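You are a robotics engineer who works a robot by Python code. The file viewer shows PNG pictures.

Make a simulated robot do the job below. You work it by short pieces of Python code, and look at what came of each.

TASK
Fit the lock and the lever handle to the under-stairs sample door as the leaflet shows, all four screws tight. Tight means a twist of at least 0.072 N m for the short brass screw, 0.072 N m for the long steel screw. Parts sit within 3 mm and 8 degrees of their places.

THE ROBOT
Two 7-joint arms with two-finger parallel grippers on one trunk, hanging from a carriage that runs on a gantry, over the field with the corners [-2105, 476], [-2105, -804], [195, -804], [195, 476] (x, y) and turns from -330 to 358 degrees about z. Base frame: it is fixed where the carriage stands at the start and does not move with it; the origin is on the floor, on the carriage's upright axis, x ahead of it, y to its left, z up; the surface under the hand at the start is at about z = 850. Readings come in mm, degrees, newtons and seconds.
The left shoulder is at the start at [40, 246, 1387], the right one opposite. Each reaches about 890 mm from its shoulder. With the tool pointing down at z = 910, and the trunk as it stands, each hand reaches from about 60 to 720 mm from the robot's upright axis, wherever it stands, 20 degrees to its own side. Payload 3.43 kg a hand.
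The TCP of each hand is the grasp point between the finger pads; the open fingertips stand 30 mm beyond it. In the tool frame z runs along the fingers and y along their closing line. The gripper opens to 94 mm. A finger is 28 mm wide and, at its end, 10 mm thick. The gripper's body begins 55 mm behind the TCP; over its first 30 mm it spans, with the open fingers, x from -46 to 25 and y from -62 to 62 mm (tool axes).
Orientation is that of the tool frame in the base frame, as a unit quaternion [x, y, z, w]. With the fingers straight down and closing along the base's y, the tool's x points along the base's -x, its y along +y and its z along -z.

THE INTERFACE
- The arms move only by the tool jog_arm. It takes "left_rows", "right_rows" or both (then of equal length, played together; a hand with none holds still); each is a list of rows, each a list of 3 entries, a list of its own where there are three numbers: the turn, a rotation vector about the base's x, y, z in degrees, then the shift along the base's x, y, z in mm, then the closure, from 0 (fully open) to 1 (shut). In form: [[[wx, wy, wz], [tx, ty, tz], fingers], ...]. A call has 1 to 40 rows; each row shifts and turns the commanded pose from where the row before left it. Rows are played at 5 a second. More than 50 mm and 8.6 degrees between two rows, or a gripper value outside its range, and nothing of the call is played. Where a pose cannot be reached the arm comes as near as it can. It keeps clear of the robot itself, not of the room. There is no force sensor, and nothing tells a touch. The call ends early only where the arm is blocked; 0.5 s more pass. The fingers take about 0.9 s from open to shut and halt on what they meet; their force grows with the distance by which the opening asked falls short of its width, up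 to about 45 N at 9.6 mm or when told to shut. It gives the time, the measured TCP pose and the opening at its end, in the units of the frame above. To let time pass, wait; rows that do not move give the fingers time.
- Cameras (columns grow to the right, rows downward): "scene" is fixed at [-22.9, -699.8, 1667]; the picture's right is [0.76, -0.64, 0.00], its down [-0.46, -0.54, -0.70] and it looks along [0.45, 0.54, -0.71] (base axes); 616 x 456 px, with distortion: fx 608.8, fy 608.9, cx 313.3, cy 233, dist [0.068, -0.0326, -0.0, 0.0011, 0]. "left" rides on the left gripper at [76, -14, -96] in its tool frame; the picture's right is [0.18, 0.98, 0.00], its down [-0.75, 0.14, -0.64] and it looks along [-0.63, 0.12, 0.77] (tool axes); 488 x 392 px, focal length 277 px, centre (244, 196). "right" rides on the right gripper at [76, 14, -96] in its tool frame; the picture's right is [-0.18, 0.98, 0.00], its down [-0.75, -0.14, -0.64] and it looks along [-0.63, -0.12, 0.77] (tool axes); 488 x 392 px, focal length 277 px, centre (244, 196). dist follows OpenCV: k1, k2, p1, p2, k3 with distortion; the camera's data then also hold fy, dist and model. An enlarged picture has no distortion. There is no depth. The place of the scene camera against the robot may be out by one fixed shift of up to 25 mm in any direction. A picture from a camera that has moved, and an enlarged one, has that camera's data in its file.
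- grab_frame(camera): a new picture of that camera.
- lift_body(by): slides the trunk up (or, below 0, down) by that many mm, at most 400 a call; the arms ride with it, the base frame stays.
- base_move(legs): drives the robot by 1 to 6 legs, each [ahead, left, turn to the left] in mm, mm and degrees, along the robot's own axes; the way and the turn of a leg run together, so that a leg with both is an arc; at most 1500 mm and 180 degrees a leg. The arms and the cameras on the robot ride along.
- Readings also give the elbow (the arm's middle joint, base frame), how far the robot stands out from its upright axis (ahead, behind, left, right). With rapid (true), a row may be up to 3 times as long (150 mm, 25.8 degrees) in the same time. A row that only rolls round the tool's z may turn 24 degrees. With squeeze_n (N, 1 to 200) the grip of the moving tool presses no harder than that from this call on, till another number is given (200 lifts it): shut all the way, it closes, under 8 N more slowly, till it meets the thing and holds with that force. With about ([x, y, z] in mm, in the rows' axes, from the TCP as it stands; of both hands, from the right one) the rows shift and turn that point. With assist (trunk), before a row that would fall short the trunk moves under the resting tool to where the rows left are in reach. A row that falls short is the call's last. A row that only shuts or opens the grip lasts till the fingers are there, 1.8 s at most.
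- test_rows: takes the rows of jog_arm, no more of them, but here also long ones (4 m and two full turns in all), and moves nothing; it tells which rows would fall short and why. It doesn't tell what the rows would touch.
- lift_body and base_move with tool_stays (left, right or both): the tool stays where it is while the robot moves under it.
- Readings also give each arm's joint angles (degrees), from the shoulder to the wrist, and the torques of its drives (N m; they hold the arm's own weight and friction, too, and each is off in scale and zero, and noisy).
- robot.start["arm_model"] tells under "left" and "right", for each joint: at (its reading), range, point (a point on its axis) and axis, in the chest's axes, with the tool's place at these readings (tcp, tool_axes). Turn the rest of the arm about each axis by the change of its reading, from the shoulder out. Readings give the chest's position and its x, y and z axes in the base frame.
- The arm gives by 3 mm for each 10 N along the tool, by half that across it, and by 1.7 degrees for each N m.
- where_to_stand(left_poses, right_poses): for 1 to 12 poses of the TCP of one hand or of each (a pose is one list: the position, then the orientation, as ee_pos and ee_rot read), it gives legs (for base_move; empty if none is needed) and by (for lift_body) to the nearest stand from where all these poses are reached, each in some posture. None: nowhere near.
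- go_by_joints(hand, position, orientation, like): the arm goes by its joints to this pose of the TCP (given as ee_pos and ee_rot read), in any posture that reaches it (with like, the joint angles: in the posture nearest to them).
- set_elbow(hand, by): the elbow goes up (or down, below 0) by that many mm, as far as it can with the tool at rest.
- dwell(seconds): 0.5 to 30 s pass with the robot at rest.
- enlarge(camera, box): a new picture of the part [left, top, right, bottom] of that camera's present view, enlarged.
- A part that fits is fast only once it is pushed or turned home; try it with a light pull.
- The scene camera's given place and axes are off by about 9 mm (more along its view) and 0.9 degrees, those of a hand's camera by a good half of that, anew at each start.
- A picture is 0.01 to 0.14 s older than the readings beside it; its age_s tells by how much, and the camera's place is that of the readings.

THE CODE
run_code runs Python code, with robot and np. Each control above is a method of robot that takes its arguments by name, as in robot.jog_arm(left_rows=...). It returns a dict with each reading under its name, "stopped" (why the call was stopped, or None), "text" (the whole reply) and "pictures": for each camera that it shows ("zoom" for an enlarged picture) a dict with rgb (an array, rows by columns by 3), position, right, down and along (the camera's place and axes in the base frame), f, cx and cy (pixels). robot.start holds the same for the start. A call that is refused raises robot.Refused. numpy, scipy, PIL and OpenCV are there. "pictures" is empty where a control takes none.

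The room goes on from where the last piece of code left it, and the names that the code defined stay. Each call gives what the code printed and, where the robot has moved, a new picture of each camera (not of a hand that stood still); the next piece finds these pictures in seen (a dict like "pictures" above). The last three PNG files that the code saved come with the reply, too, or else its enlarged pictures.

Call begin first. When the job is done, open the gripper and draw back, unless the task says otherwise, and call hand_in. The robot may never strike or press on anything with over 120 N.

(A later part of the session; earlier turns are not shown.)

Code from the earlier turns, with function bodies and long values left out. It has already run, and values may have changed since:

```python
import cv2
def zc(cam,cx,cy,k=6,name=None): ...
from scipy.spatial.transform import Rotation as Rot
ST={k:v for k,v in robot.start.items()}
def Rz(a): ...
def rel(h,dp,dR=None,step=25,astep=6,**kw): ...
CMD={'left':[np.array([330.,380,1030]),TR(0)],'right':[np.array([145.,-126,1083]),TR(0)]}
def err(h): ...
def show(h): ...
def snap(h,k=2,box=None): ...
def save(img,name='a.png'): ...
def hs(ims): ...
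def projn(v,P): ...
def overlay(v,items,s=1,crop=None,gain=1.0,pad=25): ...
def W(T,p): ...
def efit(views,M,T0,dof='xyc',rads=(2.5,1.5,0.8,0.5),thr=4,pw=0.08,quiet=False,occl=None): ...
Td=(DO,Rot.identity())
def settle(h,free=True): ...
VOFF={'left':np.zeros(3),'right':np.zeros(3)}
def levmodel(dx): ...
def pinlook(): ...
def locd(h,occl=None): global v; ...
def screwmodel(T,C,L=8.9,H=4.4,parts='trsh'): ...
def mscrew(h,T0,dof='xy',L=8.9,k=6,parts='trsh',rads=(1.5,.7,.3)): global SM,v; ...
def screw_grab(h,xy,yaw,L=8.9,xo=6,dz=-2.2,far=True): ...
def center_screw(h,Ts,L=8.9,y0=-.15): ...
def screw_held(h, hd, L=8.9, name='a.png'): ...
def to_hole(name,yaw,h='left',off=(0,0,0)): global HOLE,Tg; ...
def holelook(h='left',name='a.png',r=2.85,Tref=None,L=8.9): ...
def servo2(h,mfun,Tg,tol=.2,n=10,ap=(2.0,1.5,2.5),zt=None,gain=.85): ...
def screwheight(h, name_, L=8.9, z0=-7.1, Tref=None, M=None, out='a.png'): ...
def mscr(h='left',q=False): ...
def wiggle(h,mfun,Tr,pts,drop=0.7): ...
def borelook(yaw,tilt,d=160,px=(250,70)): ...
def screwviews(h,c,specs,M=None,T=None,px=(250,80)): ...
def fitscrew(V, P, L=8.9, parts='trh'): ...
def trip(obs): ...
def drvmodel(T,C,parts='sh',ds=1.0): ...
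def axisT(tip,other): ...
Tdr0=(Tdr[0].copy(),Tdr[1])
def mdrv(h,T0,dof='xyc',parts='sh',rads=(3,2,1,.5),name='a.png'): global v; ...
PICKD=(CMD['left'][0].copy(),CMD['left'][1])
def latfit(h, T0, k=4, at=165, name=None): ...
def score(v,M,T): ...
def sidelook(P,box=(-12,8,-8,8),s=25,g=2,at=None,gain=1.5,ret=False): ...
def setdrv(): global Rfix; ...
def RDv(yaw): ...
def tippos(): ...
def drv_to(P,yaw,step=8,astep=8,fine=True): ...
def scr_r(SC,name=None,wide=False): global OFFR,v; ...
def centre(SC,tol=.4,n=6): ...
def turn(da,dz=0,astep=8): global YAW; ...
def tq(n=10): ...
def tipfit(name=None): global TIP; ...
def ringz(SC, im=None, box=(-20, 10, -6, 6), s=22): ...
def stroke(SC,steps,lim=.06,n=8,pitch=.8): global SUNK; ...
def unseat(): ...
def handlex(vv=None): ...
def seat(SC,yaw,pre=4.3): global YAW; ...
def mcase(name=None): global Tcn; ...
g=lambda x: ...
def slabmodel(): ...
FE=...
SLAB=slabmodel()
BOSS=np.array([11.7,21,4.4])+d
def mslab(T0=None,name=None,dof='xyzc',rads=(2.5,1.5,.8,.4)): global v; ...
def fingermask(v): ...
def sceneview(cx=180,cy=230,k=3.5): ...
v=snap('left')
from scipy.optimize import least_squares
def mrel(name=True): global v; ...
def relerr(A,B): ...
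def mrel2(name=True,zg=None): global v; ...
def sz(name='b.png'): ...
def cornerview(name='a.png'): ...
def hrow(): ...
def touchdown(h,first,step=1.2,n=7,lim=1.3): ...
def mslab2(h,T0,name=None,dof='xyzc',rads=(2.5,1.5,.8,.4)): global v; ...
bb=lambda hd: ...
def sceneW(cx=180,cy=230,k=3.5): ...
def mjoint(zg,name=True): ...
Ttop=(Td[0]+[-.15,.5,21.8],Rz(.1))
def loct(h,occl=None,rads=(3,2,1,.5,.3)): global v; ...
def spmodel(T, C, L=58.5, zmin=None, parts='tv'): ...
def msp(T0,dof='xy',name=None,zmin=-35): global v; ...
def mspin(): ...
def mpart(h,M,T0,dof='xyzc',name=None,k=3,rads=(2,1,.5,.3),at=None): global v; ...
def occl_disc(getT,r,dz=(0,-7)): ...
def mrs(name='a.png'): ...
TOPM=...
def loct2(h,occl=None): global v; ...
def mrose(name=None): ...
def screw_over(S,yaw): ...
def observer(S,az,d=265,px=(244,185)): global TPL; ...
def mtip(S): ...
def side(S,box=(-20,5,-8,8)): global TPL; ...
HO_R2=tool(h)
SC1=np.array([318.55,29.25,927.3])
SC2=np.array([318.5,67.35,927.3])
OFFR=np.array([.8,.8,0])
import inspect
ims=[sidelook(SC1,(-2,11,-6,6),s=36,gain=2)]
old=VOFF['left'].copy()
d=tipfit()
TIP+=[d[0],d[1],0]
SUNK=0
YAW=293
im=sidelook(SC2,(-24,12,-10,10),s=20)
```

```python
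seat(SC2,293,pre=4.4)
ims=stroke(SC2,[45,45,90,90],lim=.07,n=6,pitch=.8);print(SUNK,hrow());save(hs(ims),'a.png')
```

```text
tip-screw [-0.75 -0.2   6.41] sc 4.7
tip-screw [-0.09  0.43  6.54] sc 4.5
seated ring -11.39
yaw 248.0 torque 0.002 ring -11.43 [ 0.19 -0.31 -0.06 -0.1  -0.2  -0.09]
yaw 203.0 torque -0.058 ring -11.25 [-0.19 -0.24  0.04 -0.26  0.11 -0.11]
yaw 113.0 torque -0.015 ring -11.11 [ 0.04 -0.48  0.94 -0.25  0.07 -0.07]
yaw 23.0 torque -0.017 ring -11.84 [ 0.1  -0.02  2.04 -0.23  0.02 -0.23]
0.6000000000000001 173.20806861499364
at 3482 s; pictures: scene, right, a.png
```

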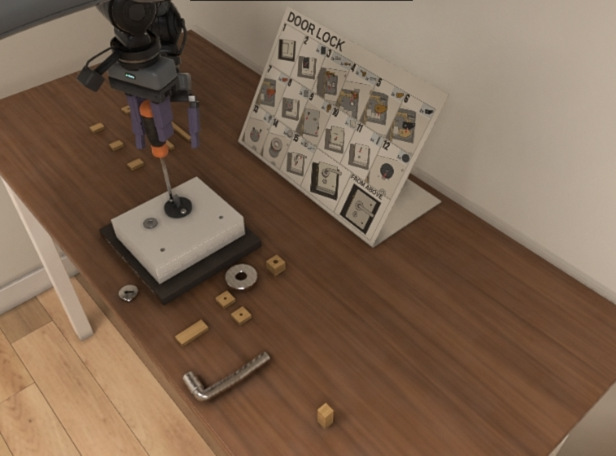

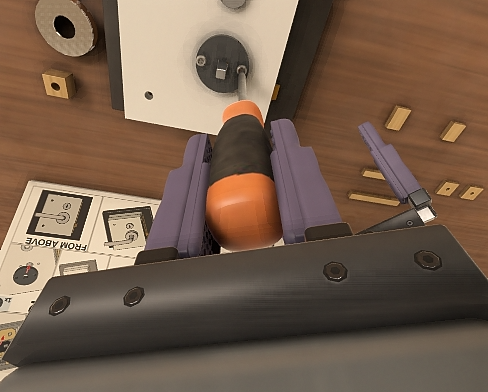

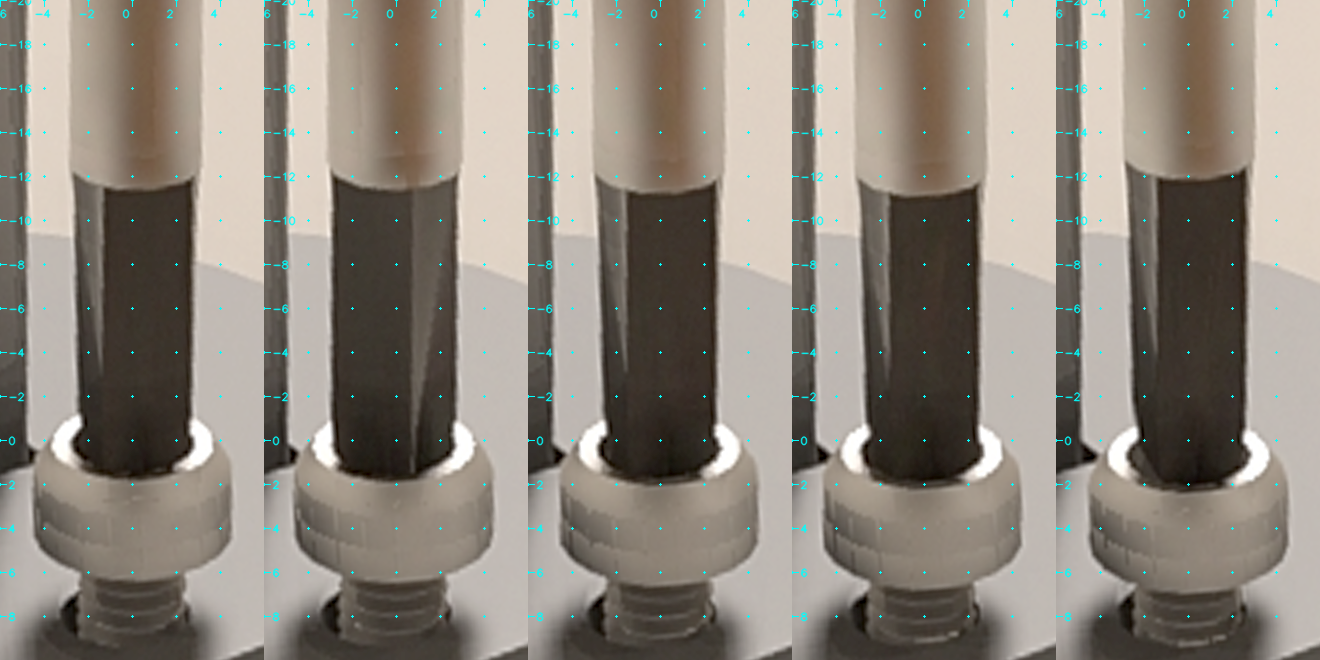

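```python
unseat();seat(SC2,294,pre=5.6);print(err('right'))
ims=stroke(SC2,[10,80,90,90],lim=.07,n=6,pitch=.8);print(SUNK,hrow());save(hs(ims),'a.png')
```

```text
tip-screw [ 0.95 -0.4   8.2 ] sc 4.6
tip-screw [ 0.09 -0.07  7.68] sc 4.7
[ 1.5  -0.19  1.96 -0.25  0.14 -0.03]
seated ring -11.07
yaw 284.0 torque -0.042 ring -10.89 [ 1.32 -0.82  1.58 -0.23  0.33  0.11]
yaw 204.0 torque -0.027 ring -10.57 [ 0.78 -1.44  1.86  0.01  0.14  0.06]
yaw 114.0 torque -0.042 ring -10.20 [ 1.42 -0.42  0.56  0.44  0.15 -0.29]
yaw 24.0 torque -0.012 ring -10.02 [ 0.65  0.24  1.16 -0.28 -0.55 -0.19]
1.2000000000000002 174.17229072031148
at 3515 s; pictures: scene, a.png
```

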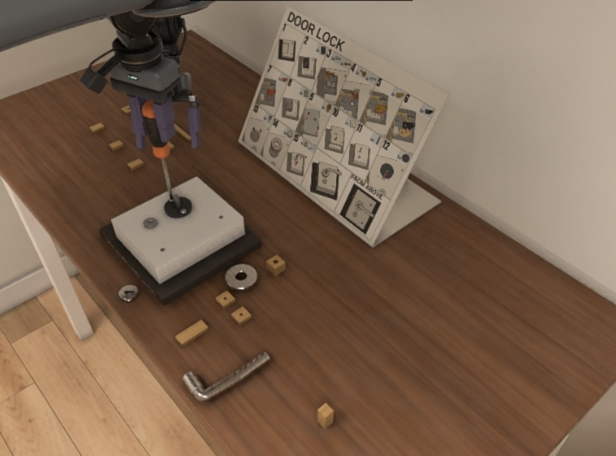

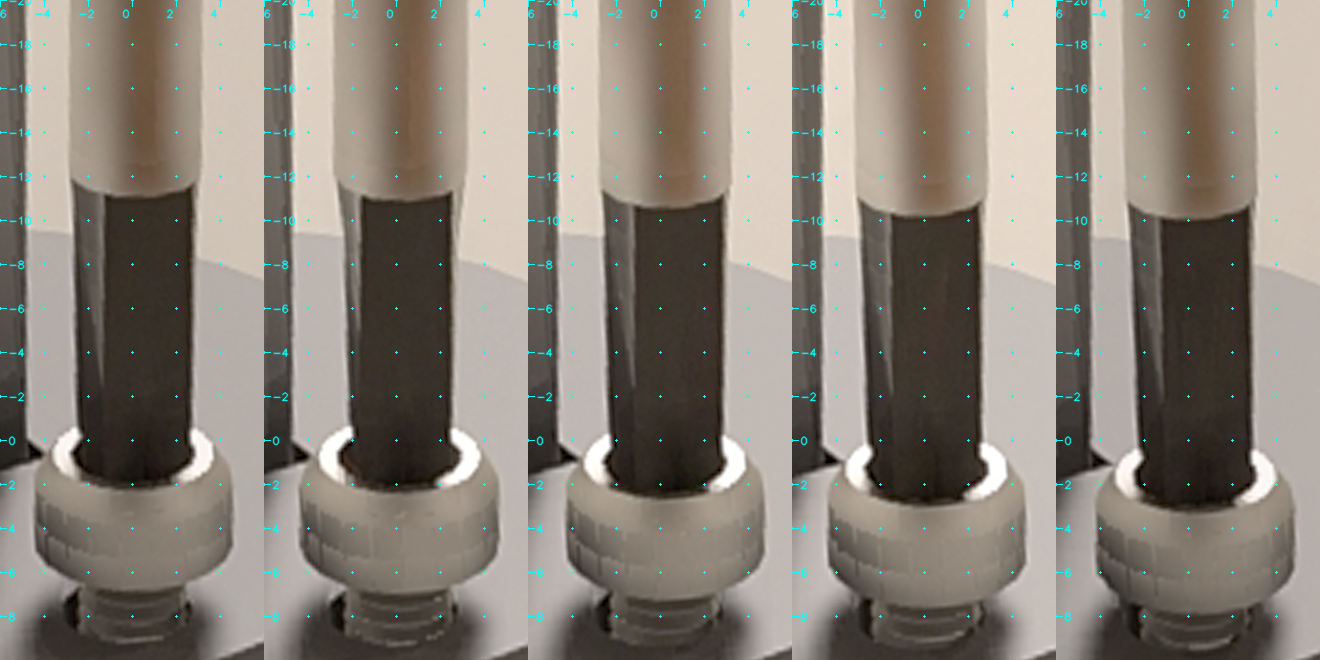

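```python
allims=[]
for k in range(2):
    unseat();d=tipfit();TIP+=[d[0],d[1],0];seat(SC2,294,pre=5.8);print(err('right'))
    ims=stroke(SC2,[90,90,90],lim=.07,n=6,pitch=.8);print(SUNK,hrow(),ST['right_opening']);allims+=[ims[0],ims[2],ims[-1]]
save(hs(allims),'a.png');print(TIP)
```

```text
tip shift in tool [1.62 0.68 0.  ]
tip-screw [ 1.68 -0.14  6.57] sc 4.4
tip-screw [-0.06 -0.13  6.53] sc 4.3
[ 1.04  1.25  3.5  -0.05  0.28 -0.03]
seated ring -10.43
yaw 204.0 torque -0.018 ring -9.93 [ 0.62  0.6   2.5   0.06 -0.08  0.27]
yaw 114.0 torque -0.035 ring -9.70 [ 0.77 -0.68  4.3   0.01  0.29 -0.03]
yaw 24.0 torque 0.008 ring -9.57 [ 0.69  0.97  3.7   0.1  -0.12 -0.09]
1.8 174.15045747204337 30.2
tip shift in tool [ 0.89  0.68 -0.  ]
tip-screw [-0.87  0.64  5.79] sc 4.1
tip-screw [-0.13 -0.1   6.43] sc 4.2
[-0.17 -0.1   3.24 -0.04  0.2  -0.18]
seated ring -9.84
yaw 204.0 torque 0.012 ring -9.34 [ 0.61  0.76  3.04 -0.16 -0.03 -0.09]
yaw 114.0 torque -0.028 ring -9.02 [-0.73 -0.03  4.04 -0.18  0.08  0.07]
yaw 24.0 torque 0.010 ring -8.84 [ 1.59 -0.99  1.14  0.05  0.01 -0.2 ]
2.4000000000000004 174.21619812583668 30.2
[  1.75   2.32 174.7 ]
at 3575 s; pictures: scene, a.png
```

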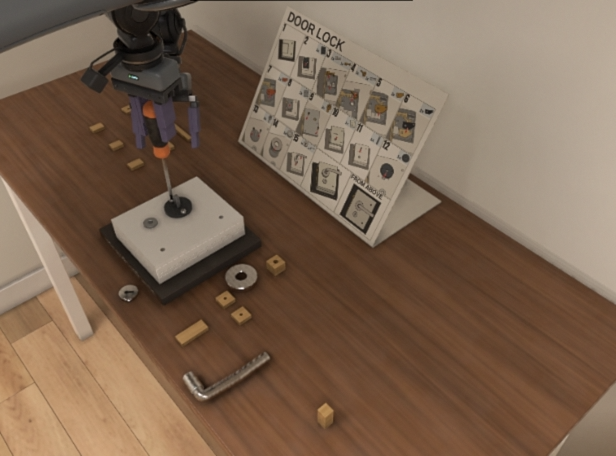

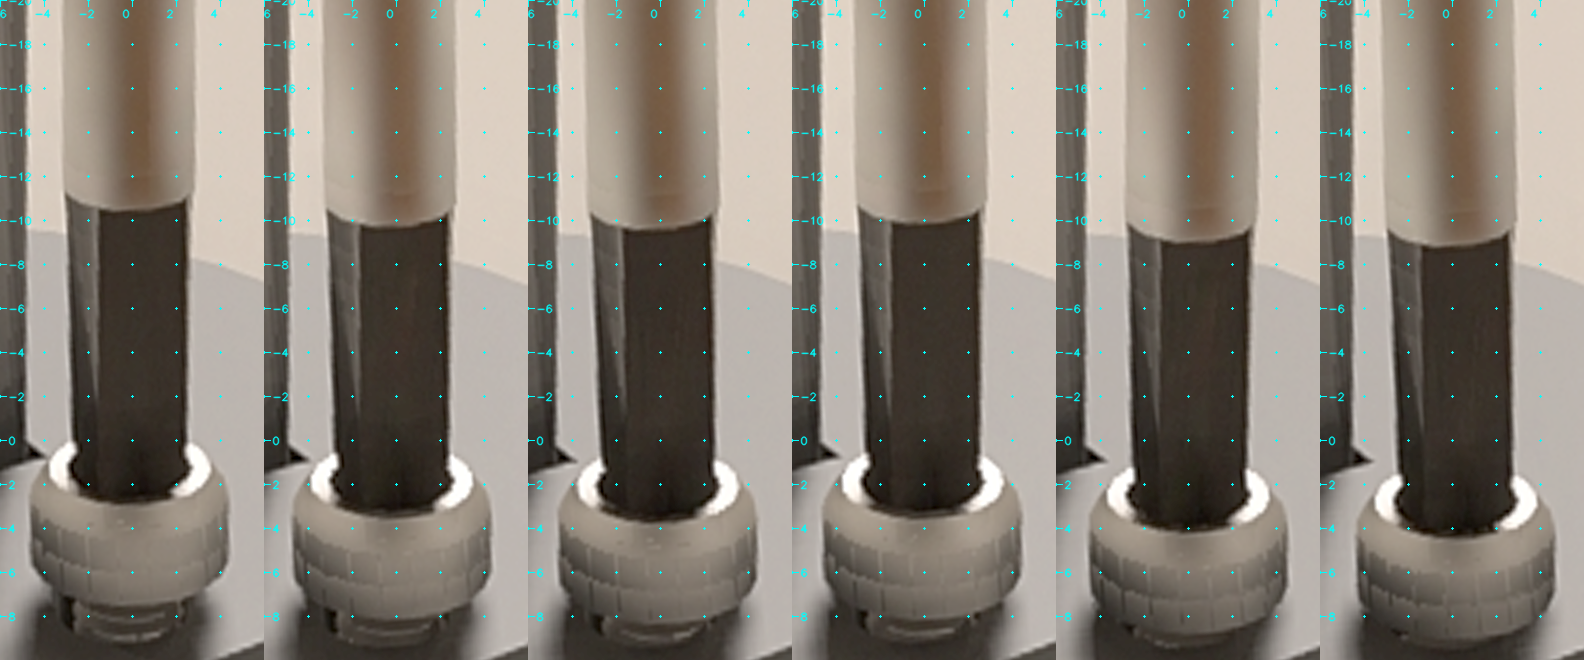

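```python
unseat();d=tipfit('b.png');TIP+=[d[0],d[1],0];seat(SC2,294,pre=5.6);print(err('right'))
ims=stroke(SC2,[45,45,30,30,30,30,30,30],lim=.06,n=12,pitch=.8);print(SUNK,hrow(),ST['right_opening'])
save(hs(ims[::2]),'a.png');print(TIP)
```

```text
tip shift in tool [ 0.19  0.23 -0.  ]
tip-screw [-1.17 -0.64  5.37] sc 4.2
tip-screw [0.06 0.15 5.12] sc 4.1
[ 0.3   0.6   2.01 -0.07  0.35  0.07]
seated ring -9.34
yaw 249.0 torque 0.006 ring -9.11 [-0.41  0.59  2.61 -0.01  0.21  0.37]
yaw 204.0 torque 0.008 ring -8.84 [ 1.68  0.03  2.71 -0.18  0.2   0.36]
yaw 174.0 torque -0.004 ring -8.70 [ 0.84  0.72  3.38 -0.24  0.16  0.26]
yaw 144.0 torque -0.033 ring -8.61 [-0.07  0.14  3.34 -0.05  0.21  0.35]
yaw 114.0 torque -0.025 ring -8.39 [ 0.42  1.45  3.11 -0.22  0.26  0.07]
yaw 84.0 torque -0.019 ring -8.25 [ 0.11  0.08  2.98 -0.12  0.14  0.07]
yaw 54.0 torque 0.004 ring -8.34 [ 0.43  0.5   1.94 -0.11 -0.01 -0.01]
yaw 24.0 torque 0.008 ring -8.25 [ 0.83  1.51  3.31 -0.01  0.12 -0.11]
3.0000000000000018 174.76596503745986 29.8
[  1.94   2.55 174.7 ]
at 3647 s; pictures: scene, b.png, a.png
```

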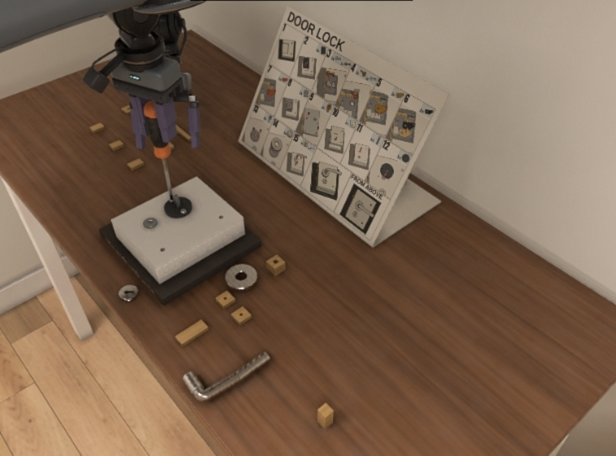

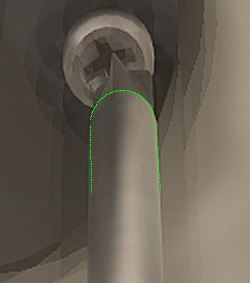

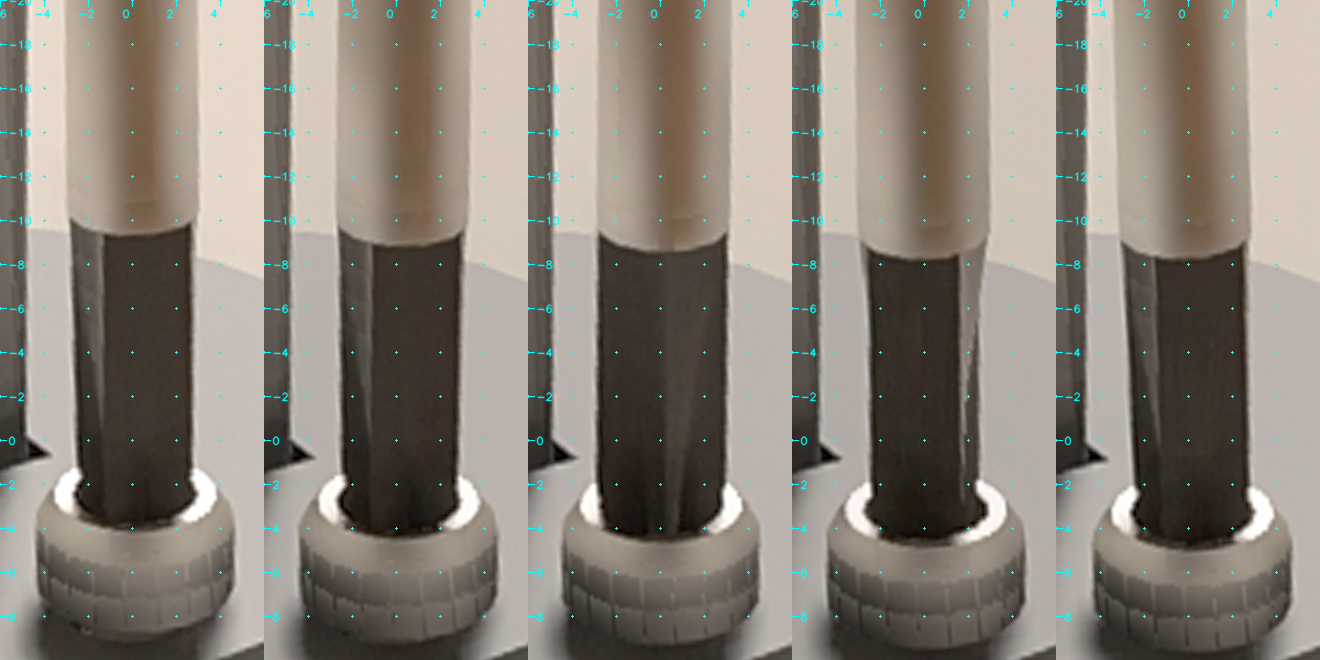

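```python
unseat();d=tipfit();TIP+=[d[0],d[1],0];SUNK=3.2;seat(SC2,293,pre=5.8);print(err('right'))
ims=stroke(SC2,[15]*12,lim=.055,n=24,pitch=.1);print(SUNK,hrow(),ST['right_opening'])
save(hs(ims[::3]+[ims[-1]]),'a.png');print(TIP)
```

```text
tip shift in tool [ 0.87  0.41 -0.  ]
tip-screw [ 3.05 -0.15  7.35] sc 4.5
tip-screw [ 0.41 -0.24  6.91] sc 4.2
[0.29 0.07 3.17 0.01 0.36 0.11]
seated ring -8.89
yaw 278.0 torque -0.014 ring -8.61 [0.62 0.31 2.67 0.02 0.27 0.04]
yaw 263.0 torque -0.005 ring -8.57 [ 1.12 -0.36  2.47  0.08  0.09 -0.12]
yaw 248.0 torque -0.013 ring -8.48 [ 0.14 -0.78  2.58  0.43  0.    0.09]
yaw 233.0 torque -0.023 ring -8.34 [ 1.76 -1.38  2.18  0.3  -0.03 -0.17]
yaw 218.0 torque -0.033 ring -8.34 [ 0.67 -0.86  2.09  0.1  -0.17  0.03]
yaw 203.0 torque -0.011 ring -8.16 [-0.22 -1.55  2.39  0.2  -0.19  0.17]
yaw 188.0 torque -0.010 ring -8.16 [ 0.92 -0.48  3.6   0.15 -0.02 -0.23]
yaw 173.0 torque 0.002 ring -8.11 [-0.65 -0.78  2.7   0.03 -0.07 -0.03]
yaw 158.0 torque 0.004 ring -8.07 [-0.18 -1.1   2.2  -0.2   0.05  0.07]
yaw 143.0 torque 0.006 ring -8.02 [ 0.43 -0.82  2.41  0.07  0.2  -0.09]
yaw 128.0 torque -0.002 ring -7.93 [-0.65 -0.53  1.51  0.17  0.12 -0.1 ]
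yaw 113.0 torque 0.017 ring -7.93 [-0.54 -0.44  2.52 -0.04  0.21  0.11]
3.2500000000000027 174.12793522267208 29.7
[  2.8    2.96 174.7 ]
at 3820 s; pictures: scene, right, a.png
```

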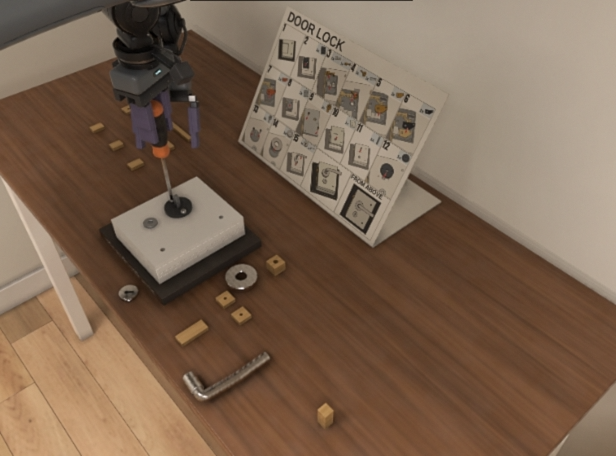

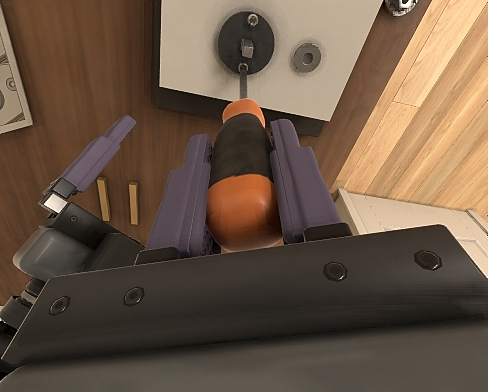

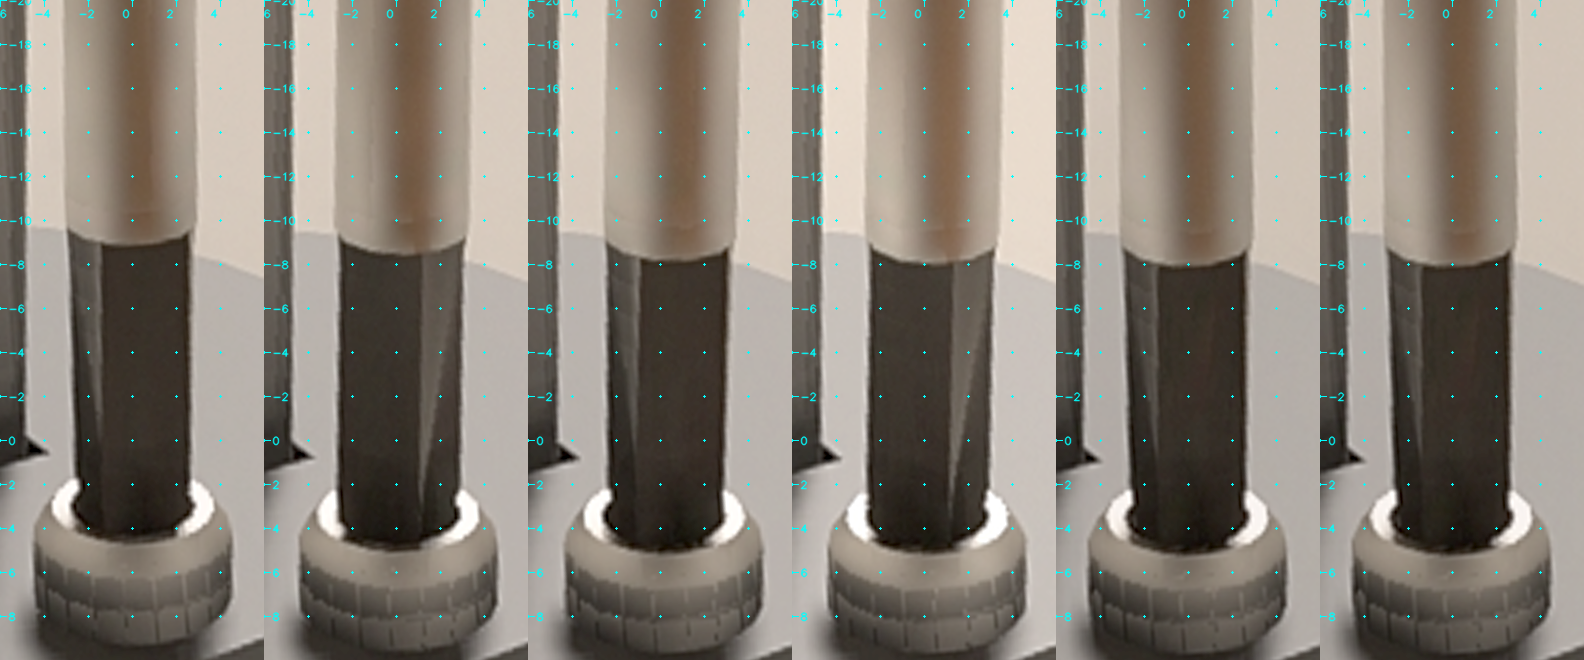

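```python
ims=stroke(SC2,[15]*6,lim=.08,n=30,pitch=0);print(SUNK,hrow(),ST['right_opening'])
save(hs(ims[::2]+[ims[-1]]),'a.png');print(TIP)
```

```text
seated ring -7.93
yaw 98.0 torque 0.022 ring -7.93 [ 0.83 -0.08  2.22  0.12  0.07 -0.03]
yaw 83.0 torque 0.031 ring -7.93 [-0.47  0.69  1.82  0.01 -0.02 -0.04]
yaw 68.0 torque 0.037 ring -7.98 [-1.1  -0.19  3.22  0.07  0.06 -0.  ]
yaw 53.0 torque 0.045 ring -8.02 [-1.12  0.61  2.52  0.   -0.08  0.09]
yaw 38.0 torque 0.078 ring -8.16 [ 0.37 -0.81  1.52  0.09 -0.01  0.14]
yaw 23.0 torque 0.066 ring -8.16 [ 0.07 -0.12  1.52 -0.22 -0.28  0.62]
3.2500000000000027 174.88235294117646 29.8
[  2.8    2.96 174.7 ]
at 3920 s; pictures: scene, right, a.png
```

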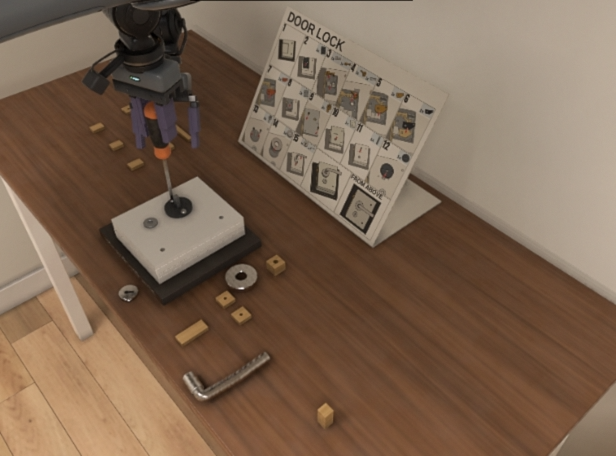

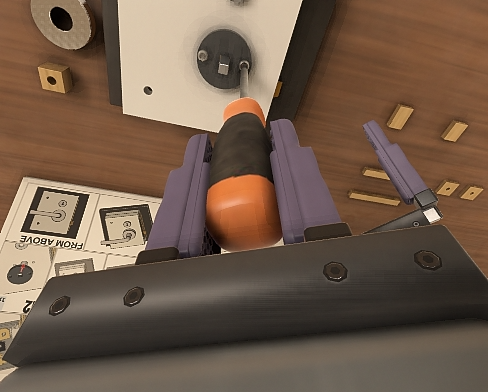

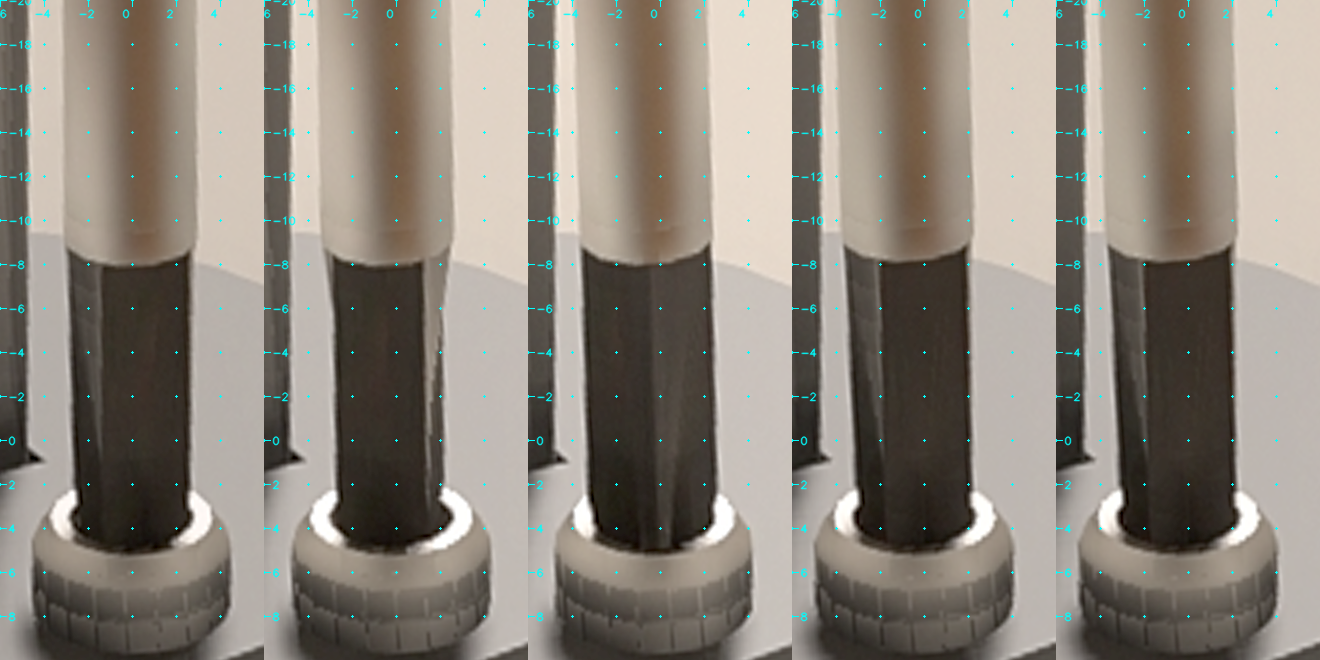

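```python
unseat();d=tipfit();TIP+=[d[0],d[1],0];print(TIP);SUNK=3.4;seat(SC2,203,pre=5.8);print(err('right'))
r,im=ringz(SC2);ims=[im];print(r)
for da in [6,6,6,4,4,3,3,3,3,3,3]:
    turn(-da,0,astep=1.5);t,e=tq(30);r,im=ringz(SC2);ims.append(im);print(YAW,'%.3f %.2f ring %.2f'%(t.mean(),e.mean(),r),err('right'))
    if t.mean()>.11: break
save(hs(ims[::3]+[ims[-1]]),'a.png');print(hrow(),ST['right_opening'])
```

```text
tip shift in tool [ 0.94  0.16 -0.  ]
[  3.75   3.12 174.7 ]
tip-screw [0.   0.51 7.76] sc 3.8
[ 1.16  0.61  3.24 -0.1  -0.11  0.06]
-8.886363636363637
197 0.047 0.25 ring -8.25 [ 0.78 -0.94  2.94  0.03 -0.2   0.24]
191 0.094 0.11 ring -8.30 [-0.34  0.13  2.64  0.12 -0.19 -0.1 ]
185 0.099 0.23 ring -8.20 [ 1.69  0.32  3.24  0.   -0.31  0.26]
181 0.076 0.34 ring -8.20 [ 0.69 -0.24  1.84 -0.02 -0.08  0.25]
177 0.125 0.26 ring -8.16 [ 0.77 -0.67  1.84 -0.02 -0.08  0.24]
174.75833760903026 29.8
at 4014 s; pictures: scene, right, a.png
```

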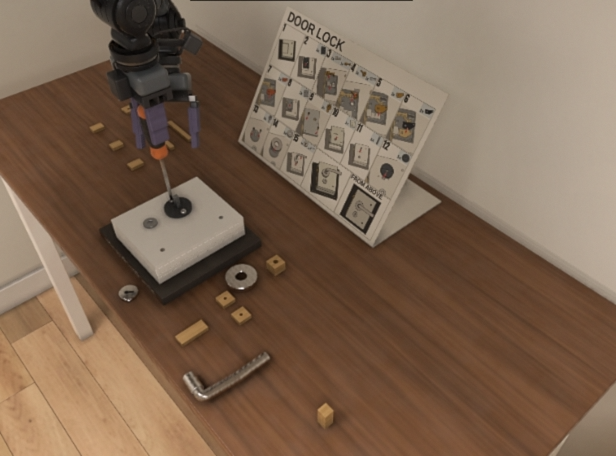

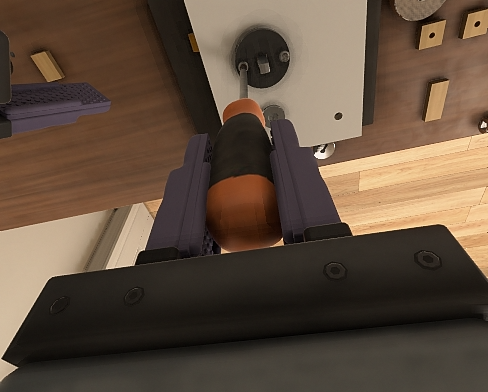

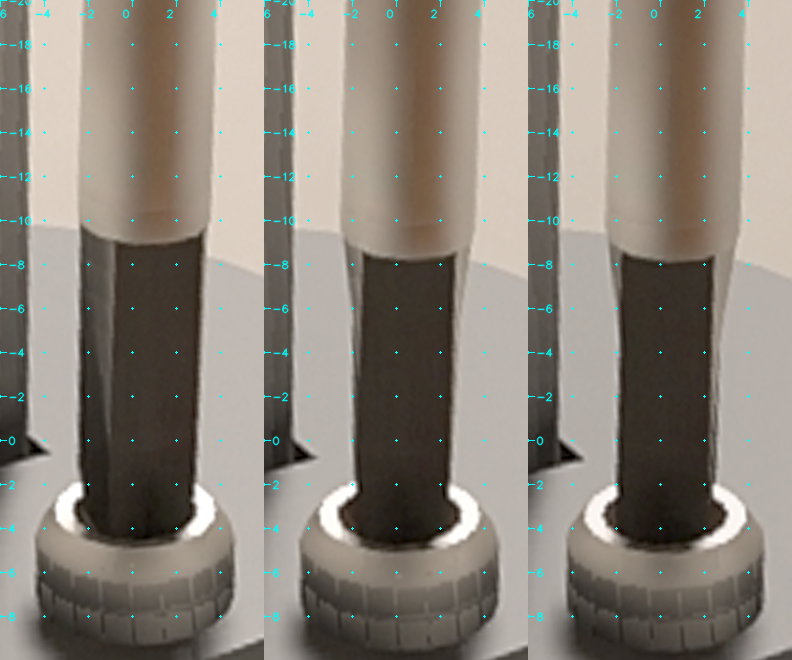

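```python
for i in range(22):
    turn(-2,0,astep=1);t,e=tq(8);print(YAW,'%.3f %.2f'%(t.mean(),e.mean()),err('right'))
    if t.mean()>.19: break
r,im=ringz(SC2);print(r,hrow(),ST['right_opening']);save(im,'a.png')
```

```text
175 0.104 0.28 [ 2.26  0.21  3.44 -0.14 -0.08  0.29]
173 0.148 0.48 [ 1.64  1.7   3.44 -0.25  0.05  0.45]
171 0.146 0.30 [ 1.91  1.9   3.44 -0.25  0.05  0.16]
169 0.176 0.46 [ 1.79  1.79  3.44 -0.37 -0.05  0.55]
167 0.108 0.09 [ 1.86  1.3   2.24 -0.38 -0.04  0.13]
165 0.150 0.17 [ 1.92  0.8   2.24 -0.15 -0.06  0.06]
163 0.201 0.41 [ 0.99  0.22  3.54 -0.38 -0.02  0.08]
-8.068181818181818 174.75851550584647 29.7
at 4049 s; pictures: scene, right, a.png
```

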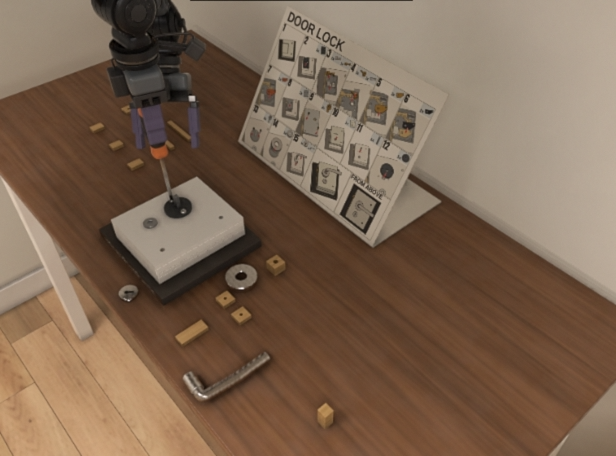

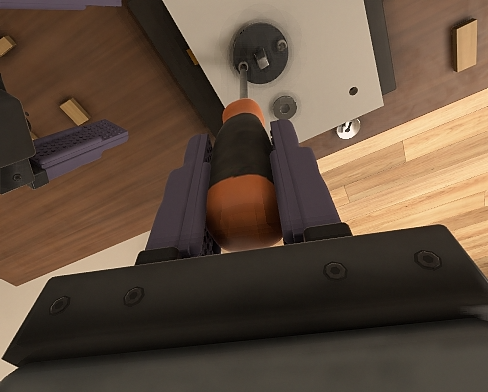

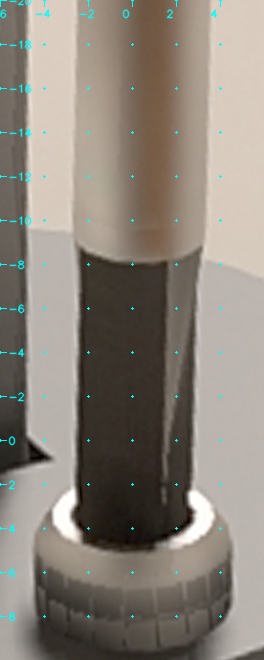

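```python
turn(.3,0,astep=1);unseat();rel('right',[0,0,30],step=8);settle('right')
im=side(SC2,box=(-30,22,-60,30));save(cv2.resize(im,None,fx=.7,fy=.7),'a.png');d=tipfit();TIP+=[d[0],d[1],0];print(TIP,hrow())
def pp(T): return (np.round(T[0],1),np.round(T[1].as_matrix(),3))
print(pp(HO_R2),pp(PICKD),pp(Tdr0))
```

```text
tip shift in tool [ 0.49 -0.1   0.  ]
[  4.24   3.02 174.7 ] 174.80358056265985
(array([ 299.8,  157.9, 1038.4]), array([[ 0.98,  0.19, -0.  ],
       [ 0.  , -0.  ,  1.  ],
       [ 0.19, -0.98, -0.  ]])) (array([326.9, 592. , 883.8]), array([[ 0.9 ,  0.43, -0.05],
       [ 0.43, -0.91, -0.02],
       [-0.06, -0.  , -1.  ]])) (array([431.2, 641.5, 856.7]), array([[ 0.43,  0.05, -0.9 ],
       [-0.9 ,  0.03, -0.43],
       [-0.  ,  1.  ,  0.06]]))
at 4052 s; pictures: scene, right, a.png
```

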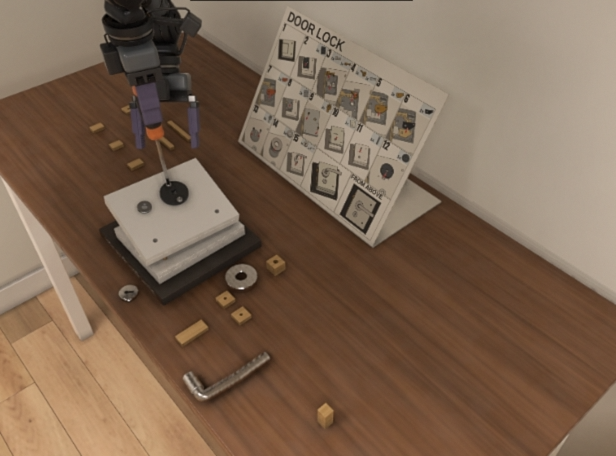

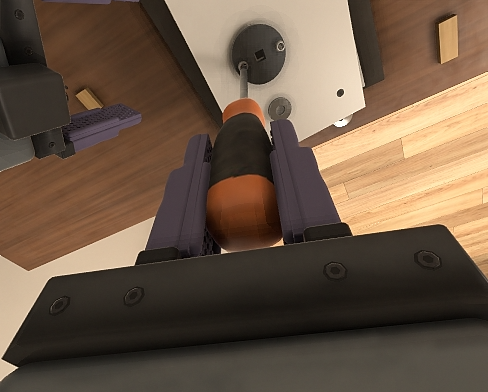

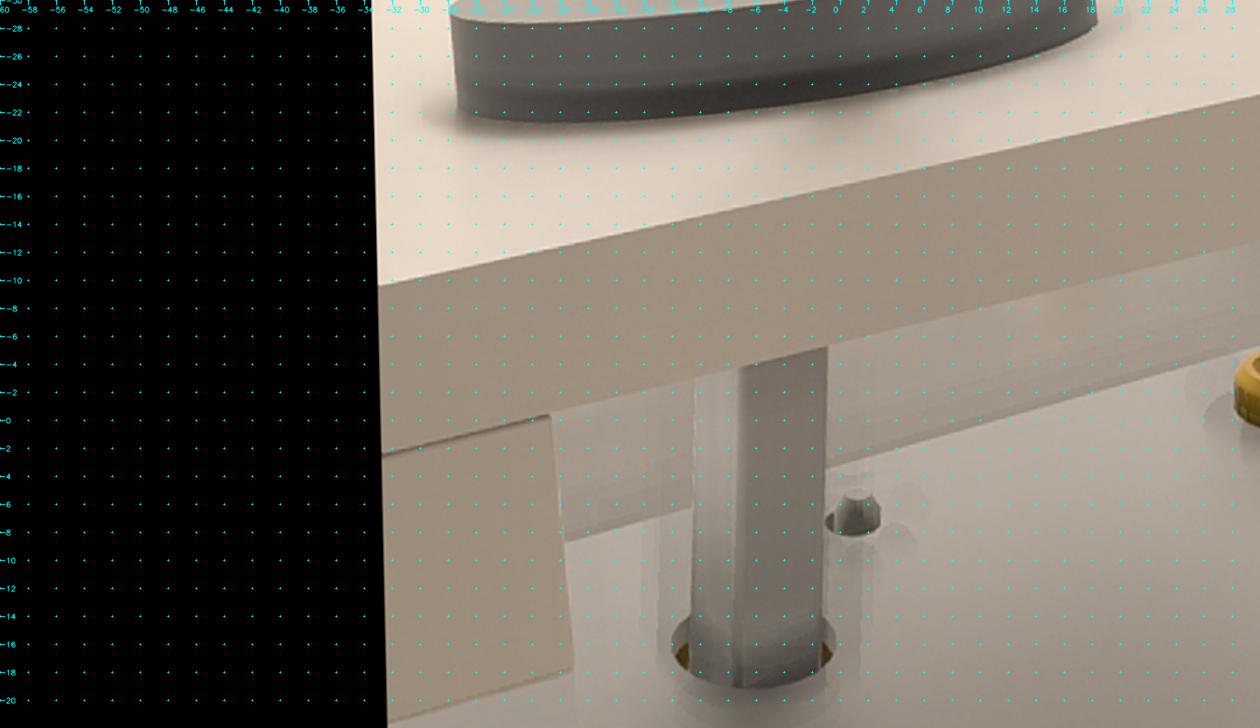

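```python
show('right');print(tippos(),CMD['right'][0],ST['right_joint torques'])
vl=snap('left');save(vl['rgb'],'a.png')
z=zc('scene',[70,130,290,320]) if False else robot.enlarge(camera='scene',box=[70,130,290,320])['pictures']['zoom'];save(z['rgb'],'b.png')
z=robot.enlarge(camera='left',box=[100,60,400,260])['pictures']['zoom'];save(z['rgb'],'c.png')
```

```text
right cmd [ 317.64   71.98 1134.81] err [ 0.06  0.12  0.09 -0.   -0.06 -0.12] open 29.7 q [ 105    0 -120   92  -60   14   19]
[321.    67.82 960.11] [ 317.64   71.98 1134.81] [20.64, 2.82, 9.56, -3.13, -0.03, 0.24, 0.05]
at 4052 s; pictures: a.png, b.png, c.png
```

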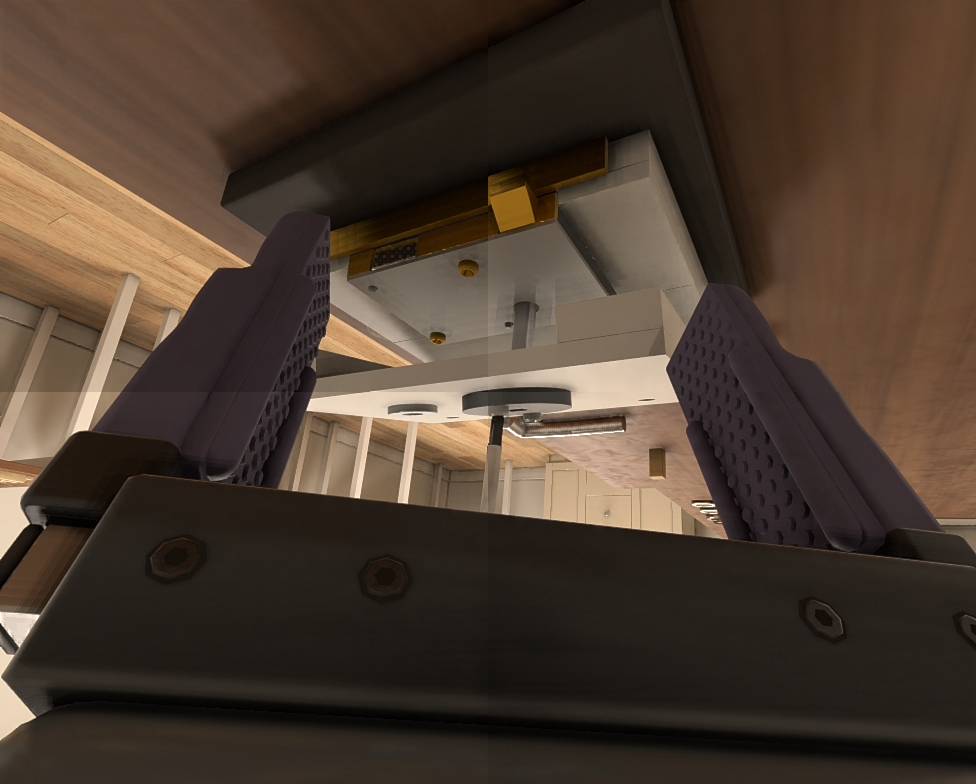

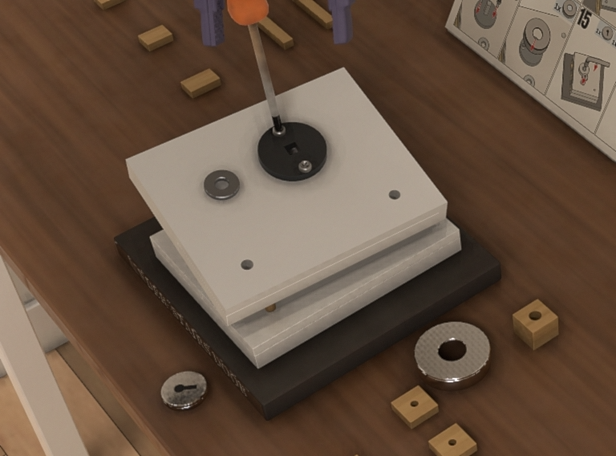

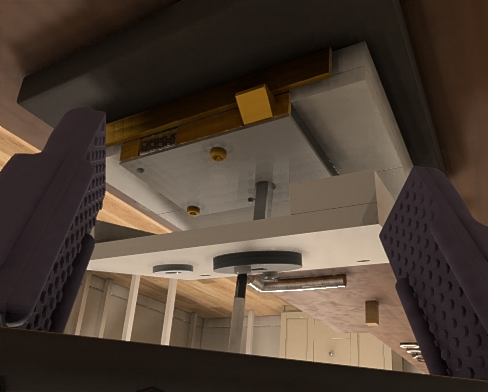

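```python
print(pp(Td),pp(Ttop),TOPM.shape,SLAB.shape if hasattr(SLAB,'shape') else SLAB,FE.shape if hasattr(FE,'shape') else FE,BOSS,VOFF)
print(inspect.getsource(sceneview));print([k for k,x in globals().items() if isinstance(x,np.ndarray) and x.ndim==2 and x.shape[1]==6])
print(TOPM[:,:3].min(0),TOPM[:,:3].max(0))
vr=snap('right');best=[]
for a in (-4,-2,0,2,4):
  for dz in (35,37):
    T0=(Ttop[0]+[0,0,dz],Ttop[1]);c=np.array([318.7,48,913.3+dz]);T0=(c+Rz(a).apply(T0[0]-c)+[.7,.7,0],Rz(a)*T0[1])
    T=efit(vr,TOPM,T0,'xyzabc',rads=(3,1.5,.8,.4),quiet=True,pw=.03);best.append((score(vr,TOPM,T),T))
best.sort(key=lambda x:-x[0])
for s,T in best[:4]: print('%.1f'%s,T[0],T[1].as_euler('xyz',degrees=True))
Th=best[0][1];save(overlay(vr,[(TOPM,Th)])[:420],'a.png')
zs=sceneW(180,225,3.2);save(overlay(zs,[(TOPM,Th),(SLAB,Td)],1.8),'b.png')
```

```text
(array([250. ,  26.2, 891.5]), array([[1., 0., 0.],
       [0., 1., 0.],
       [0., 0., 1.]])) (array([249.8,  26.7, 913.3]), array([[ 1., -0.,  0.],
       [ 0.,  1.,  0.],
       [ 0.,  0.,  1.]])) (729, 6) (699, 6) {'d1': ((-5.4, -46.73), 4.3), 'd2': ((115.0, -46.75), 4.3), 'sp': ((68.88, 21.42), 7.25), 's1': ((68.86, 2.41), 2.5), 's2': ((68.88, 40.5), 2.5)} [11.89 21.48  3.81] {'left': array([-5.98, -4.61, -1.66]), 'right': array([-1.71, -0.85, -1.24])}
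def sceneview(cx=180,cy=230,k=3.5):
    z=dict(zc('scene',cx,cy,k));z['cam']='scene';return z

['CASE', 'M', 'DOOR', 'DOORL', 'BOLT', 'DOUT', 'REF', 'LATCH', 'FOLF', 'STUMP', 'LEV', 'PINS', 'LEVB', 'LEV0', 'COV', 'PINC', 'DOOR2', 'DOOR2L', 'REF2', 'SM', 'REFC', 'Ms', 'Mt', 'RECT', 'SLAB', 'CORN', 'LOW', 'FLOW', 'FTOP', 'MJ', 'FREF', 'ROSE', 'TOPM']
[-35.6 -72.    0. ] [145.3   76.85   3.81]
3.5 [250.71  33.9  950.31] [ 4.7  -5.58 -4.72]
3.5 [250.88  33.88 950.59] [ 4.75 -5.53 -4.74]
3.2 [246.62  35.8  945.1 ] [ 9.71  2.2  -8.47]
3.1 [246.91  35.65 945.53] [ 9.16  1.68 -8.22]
at 4052 s; pictures: a.png, b.png
```

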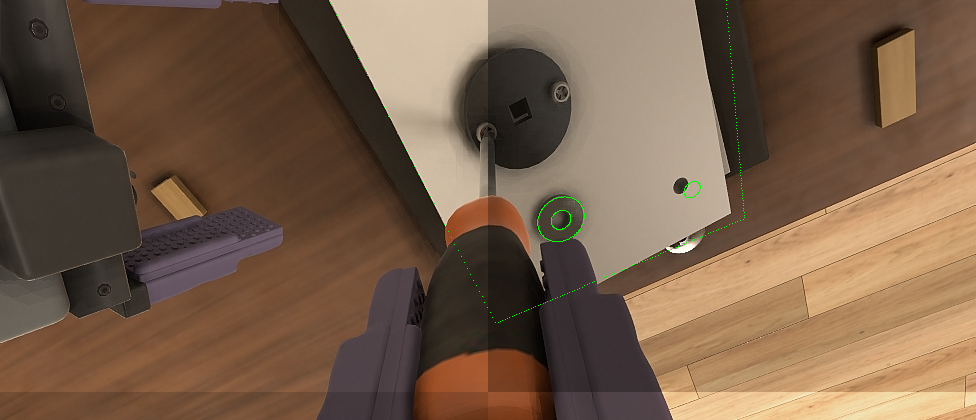

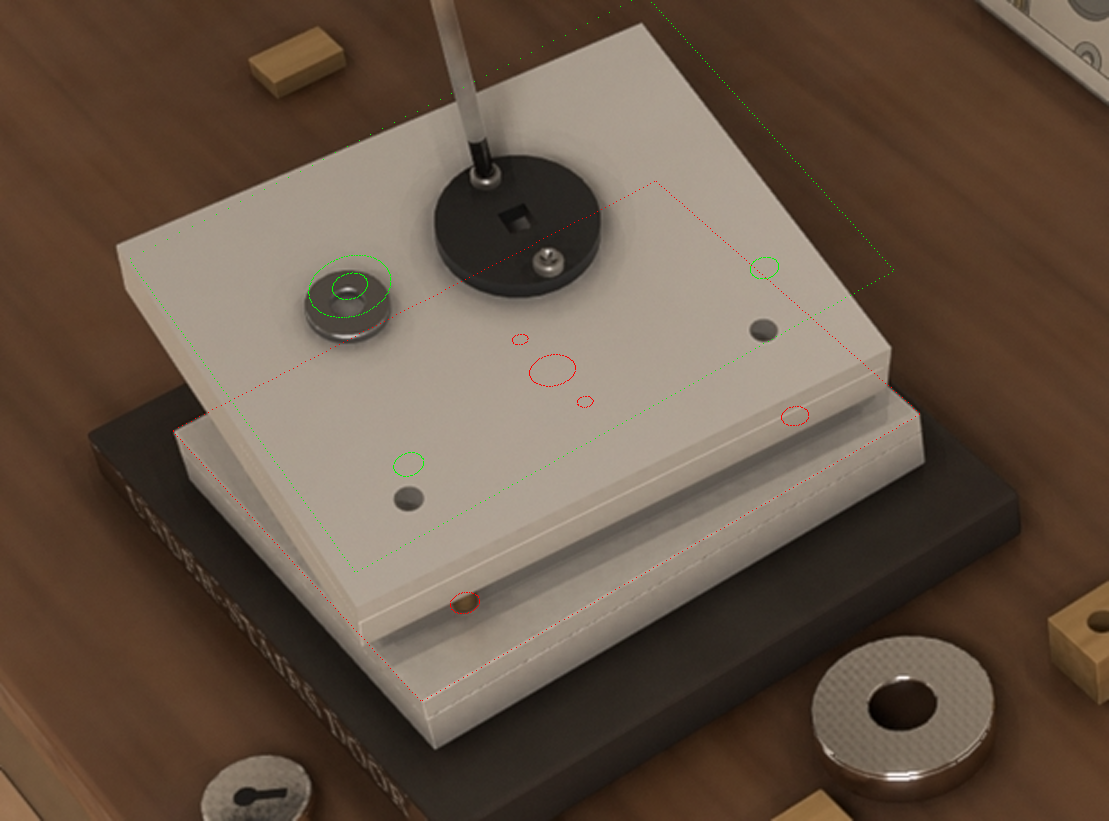

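```python
Ls=np.array([[-35.6,76.85,0],[145.3,76.85,0],[145.3,-72,0],[-5.4,-46.73,0],[115,-46.75,0],[11.89,21.48,3.81],[68.88,21.42,7]]);Us=np.array([[118,245],[642,24],[890,347],[409,498],[763,329],[349,302],[517,218]])/1.8
Lr=np.array([[-5.4,-46.73,0],[11.89,21.48,3.81],[-35.6,-72,0],[68.88,21.42,7]]);Ur=np.array([[681,186],[561,219],[730,212],[518,110]])
def fpose(x): return (x[:3],Rot.from_rotvec(x[3:6],degrees=True))
def res(x):
    T=fpose(x);return np.concatenate([(projn(zs,T[0]+T[1].apply(Ls))[0]-Us).ravel(),(projn(vr,T[0]+[.8,.8,.5]+T[1].apply(Lr))[0]-Ur).ravel()])
so=least_squares(res,np.array([250,28,945,8,0,0.]));print(so.x,np.round(so.fun,1))
Th=fpose(so.x)
Th=efit(zs,TOPM,Th,'xyzabc',rads=(1.5,.8,.4),pw=.03)
Thr=efit(vr,TOPM,(Th[0]+[.8,.8,.5],Th[1]),'xyzabc',rads=(1.5,.8,.4),pw=.03)
for T in (Th,Thr):
    print({k:np.round(W(T,p),1) for k,p in dict(d1=[-5.4,-46.73,-21.8],d2=[115,-46.75,-21.8],C=[145.3,-72,-21.8],D=[-35.6,-72,-21.8],sp=[68.88,21.42,0],s2=[68.88,40.5,10.6]).items()})
save(overlay(vr,[(TOPM,Thr)])[:420],'a.png');save(overlay(zs,[(TOPM,Th)],1.8),'b.png')
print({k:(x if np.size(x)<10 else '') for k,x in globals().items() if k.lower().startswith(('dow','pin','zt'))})
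```

```text
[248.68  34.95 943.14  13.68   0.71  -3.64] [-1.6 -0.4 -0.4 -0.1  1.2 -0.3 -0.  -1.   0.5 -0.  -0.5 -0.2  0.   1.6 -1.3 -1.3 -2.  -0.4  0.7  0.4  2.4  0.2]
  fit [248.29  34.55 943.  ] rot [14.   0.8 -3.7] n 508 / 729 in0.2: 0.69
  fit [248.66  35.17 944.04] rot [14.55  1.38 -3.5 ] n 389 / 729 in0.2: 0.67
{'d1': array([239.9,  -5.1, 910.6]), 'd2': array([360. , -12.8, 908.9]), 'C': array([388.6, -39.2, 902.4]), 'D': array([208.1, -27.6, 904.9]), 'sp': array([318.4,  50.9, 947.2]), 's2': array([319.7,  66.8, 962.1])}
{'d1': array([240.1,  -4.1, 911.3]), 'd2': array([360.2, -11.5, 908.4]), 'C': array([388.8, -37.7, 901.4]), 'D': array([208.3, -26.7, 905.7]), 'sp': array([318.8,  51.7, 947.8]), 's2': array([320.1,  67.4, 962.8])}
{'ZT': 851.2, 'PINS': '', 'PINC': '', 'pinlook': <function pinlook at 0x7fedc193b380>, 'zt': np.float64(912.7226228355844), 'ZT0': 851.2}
at 4052 s; pictures: a.png, b.png
```

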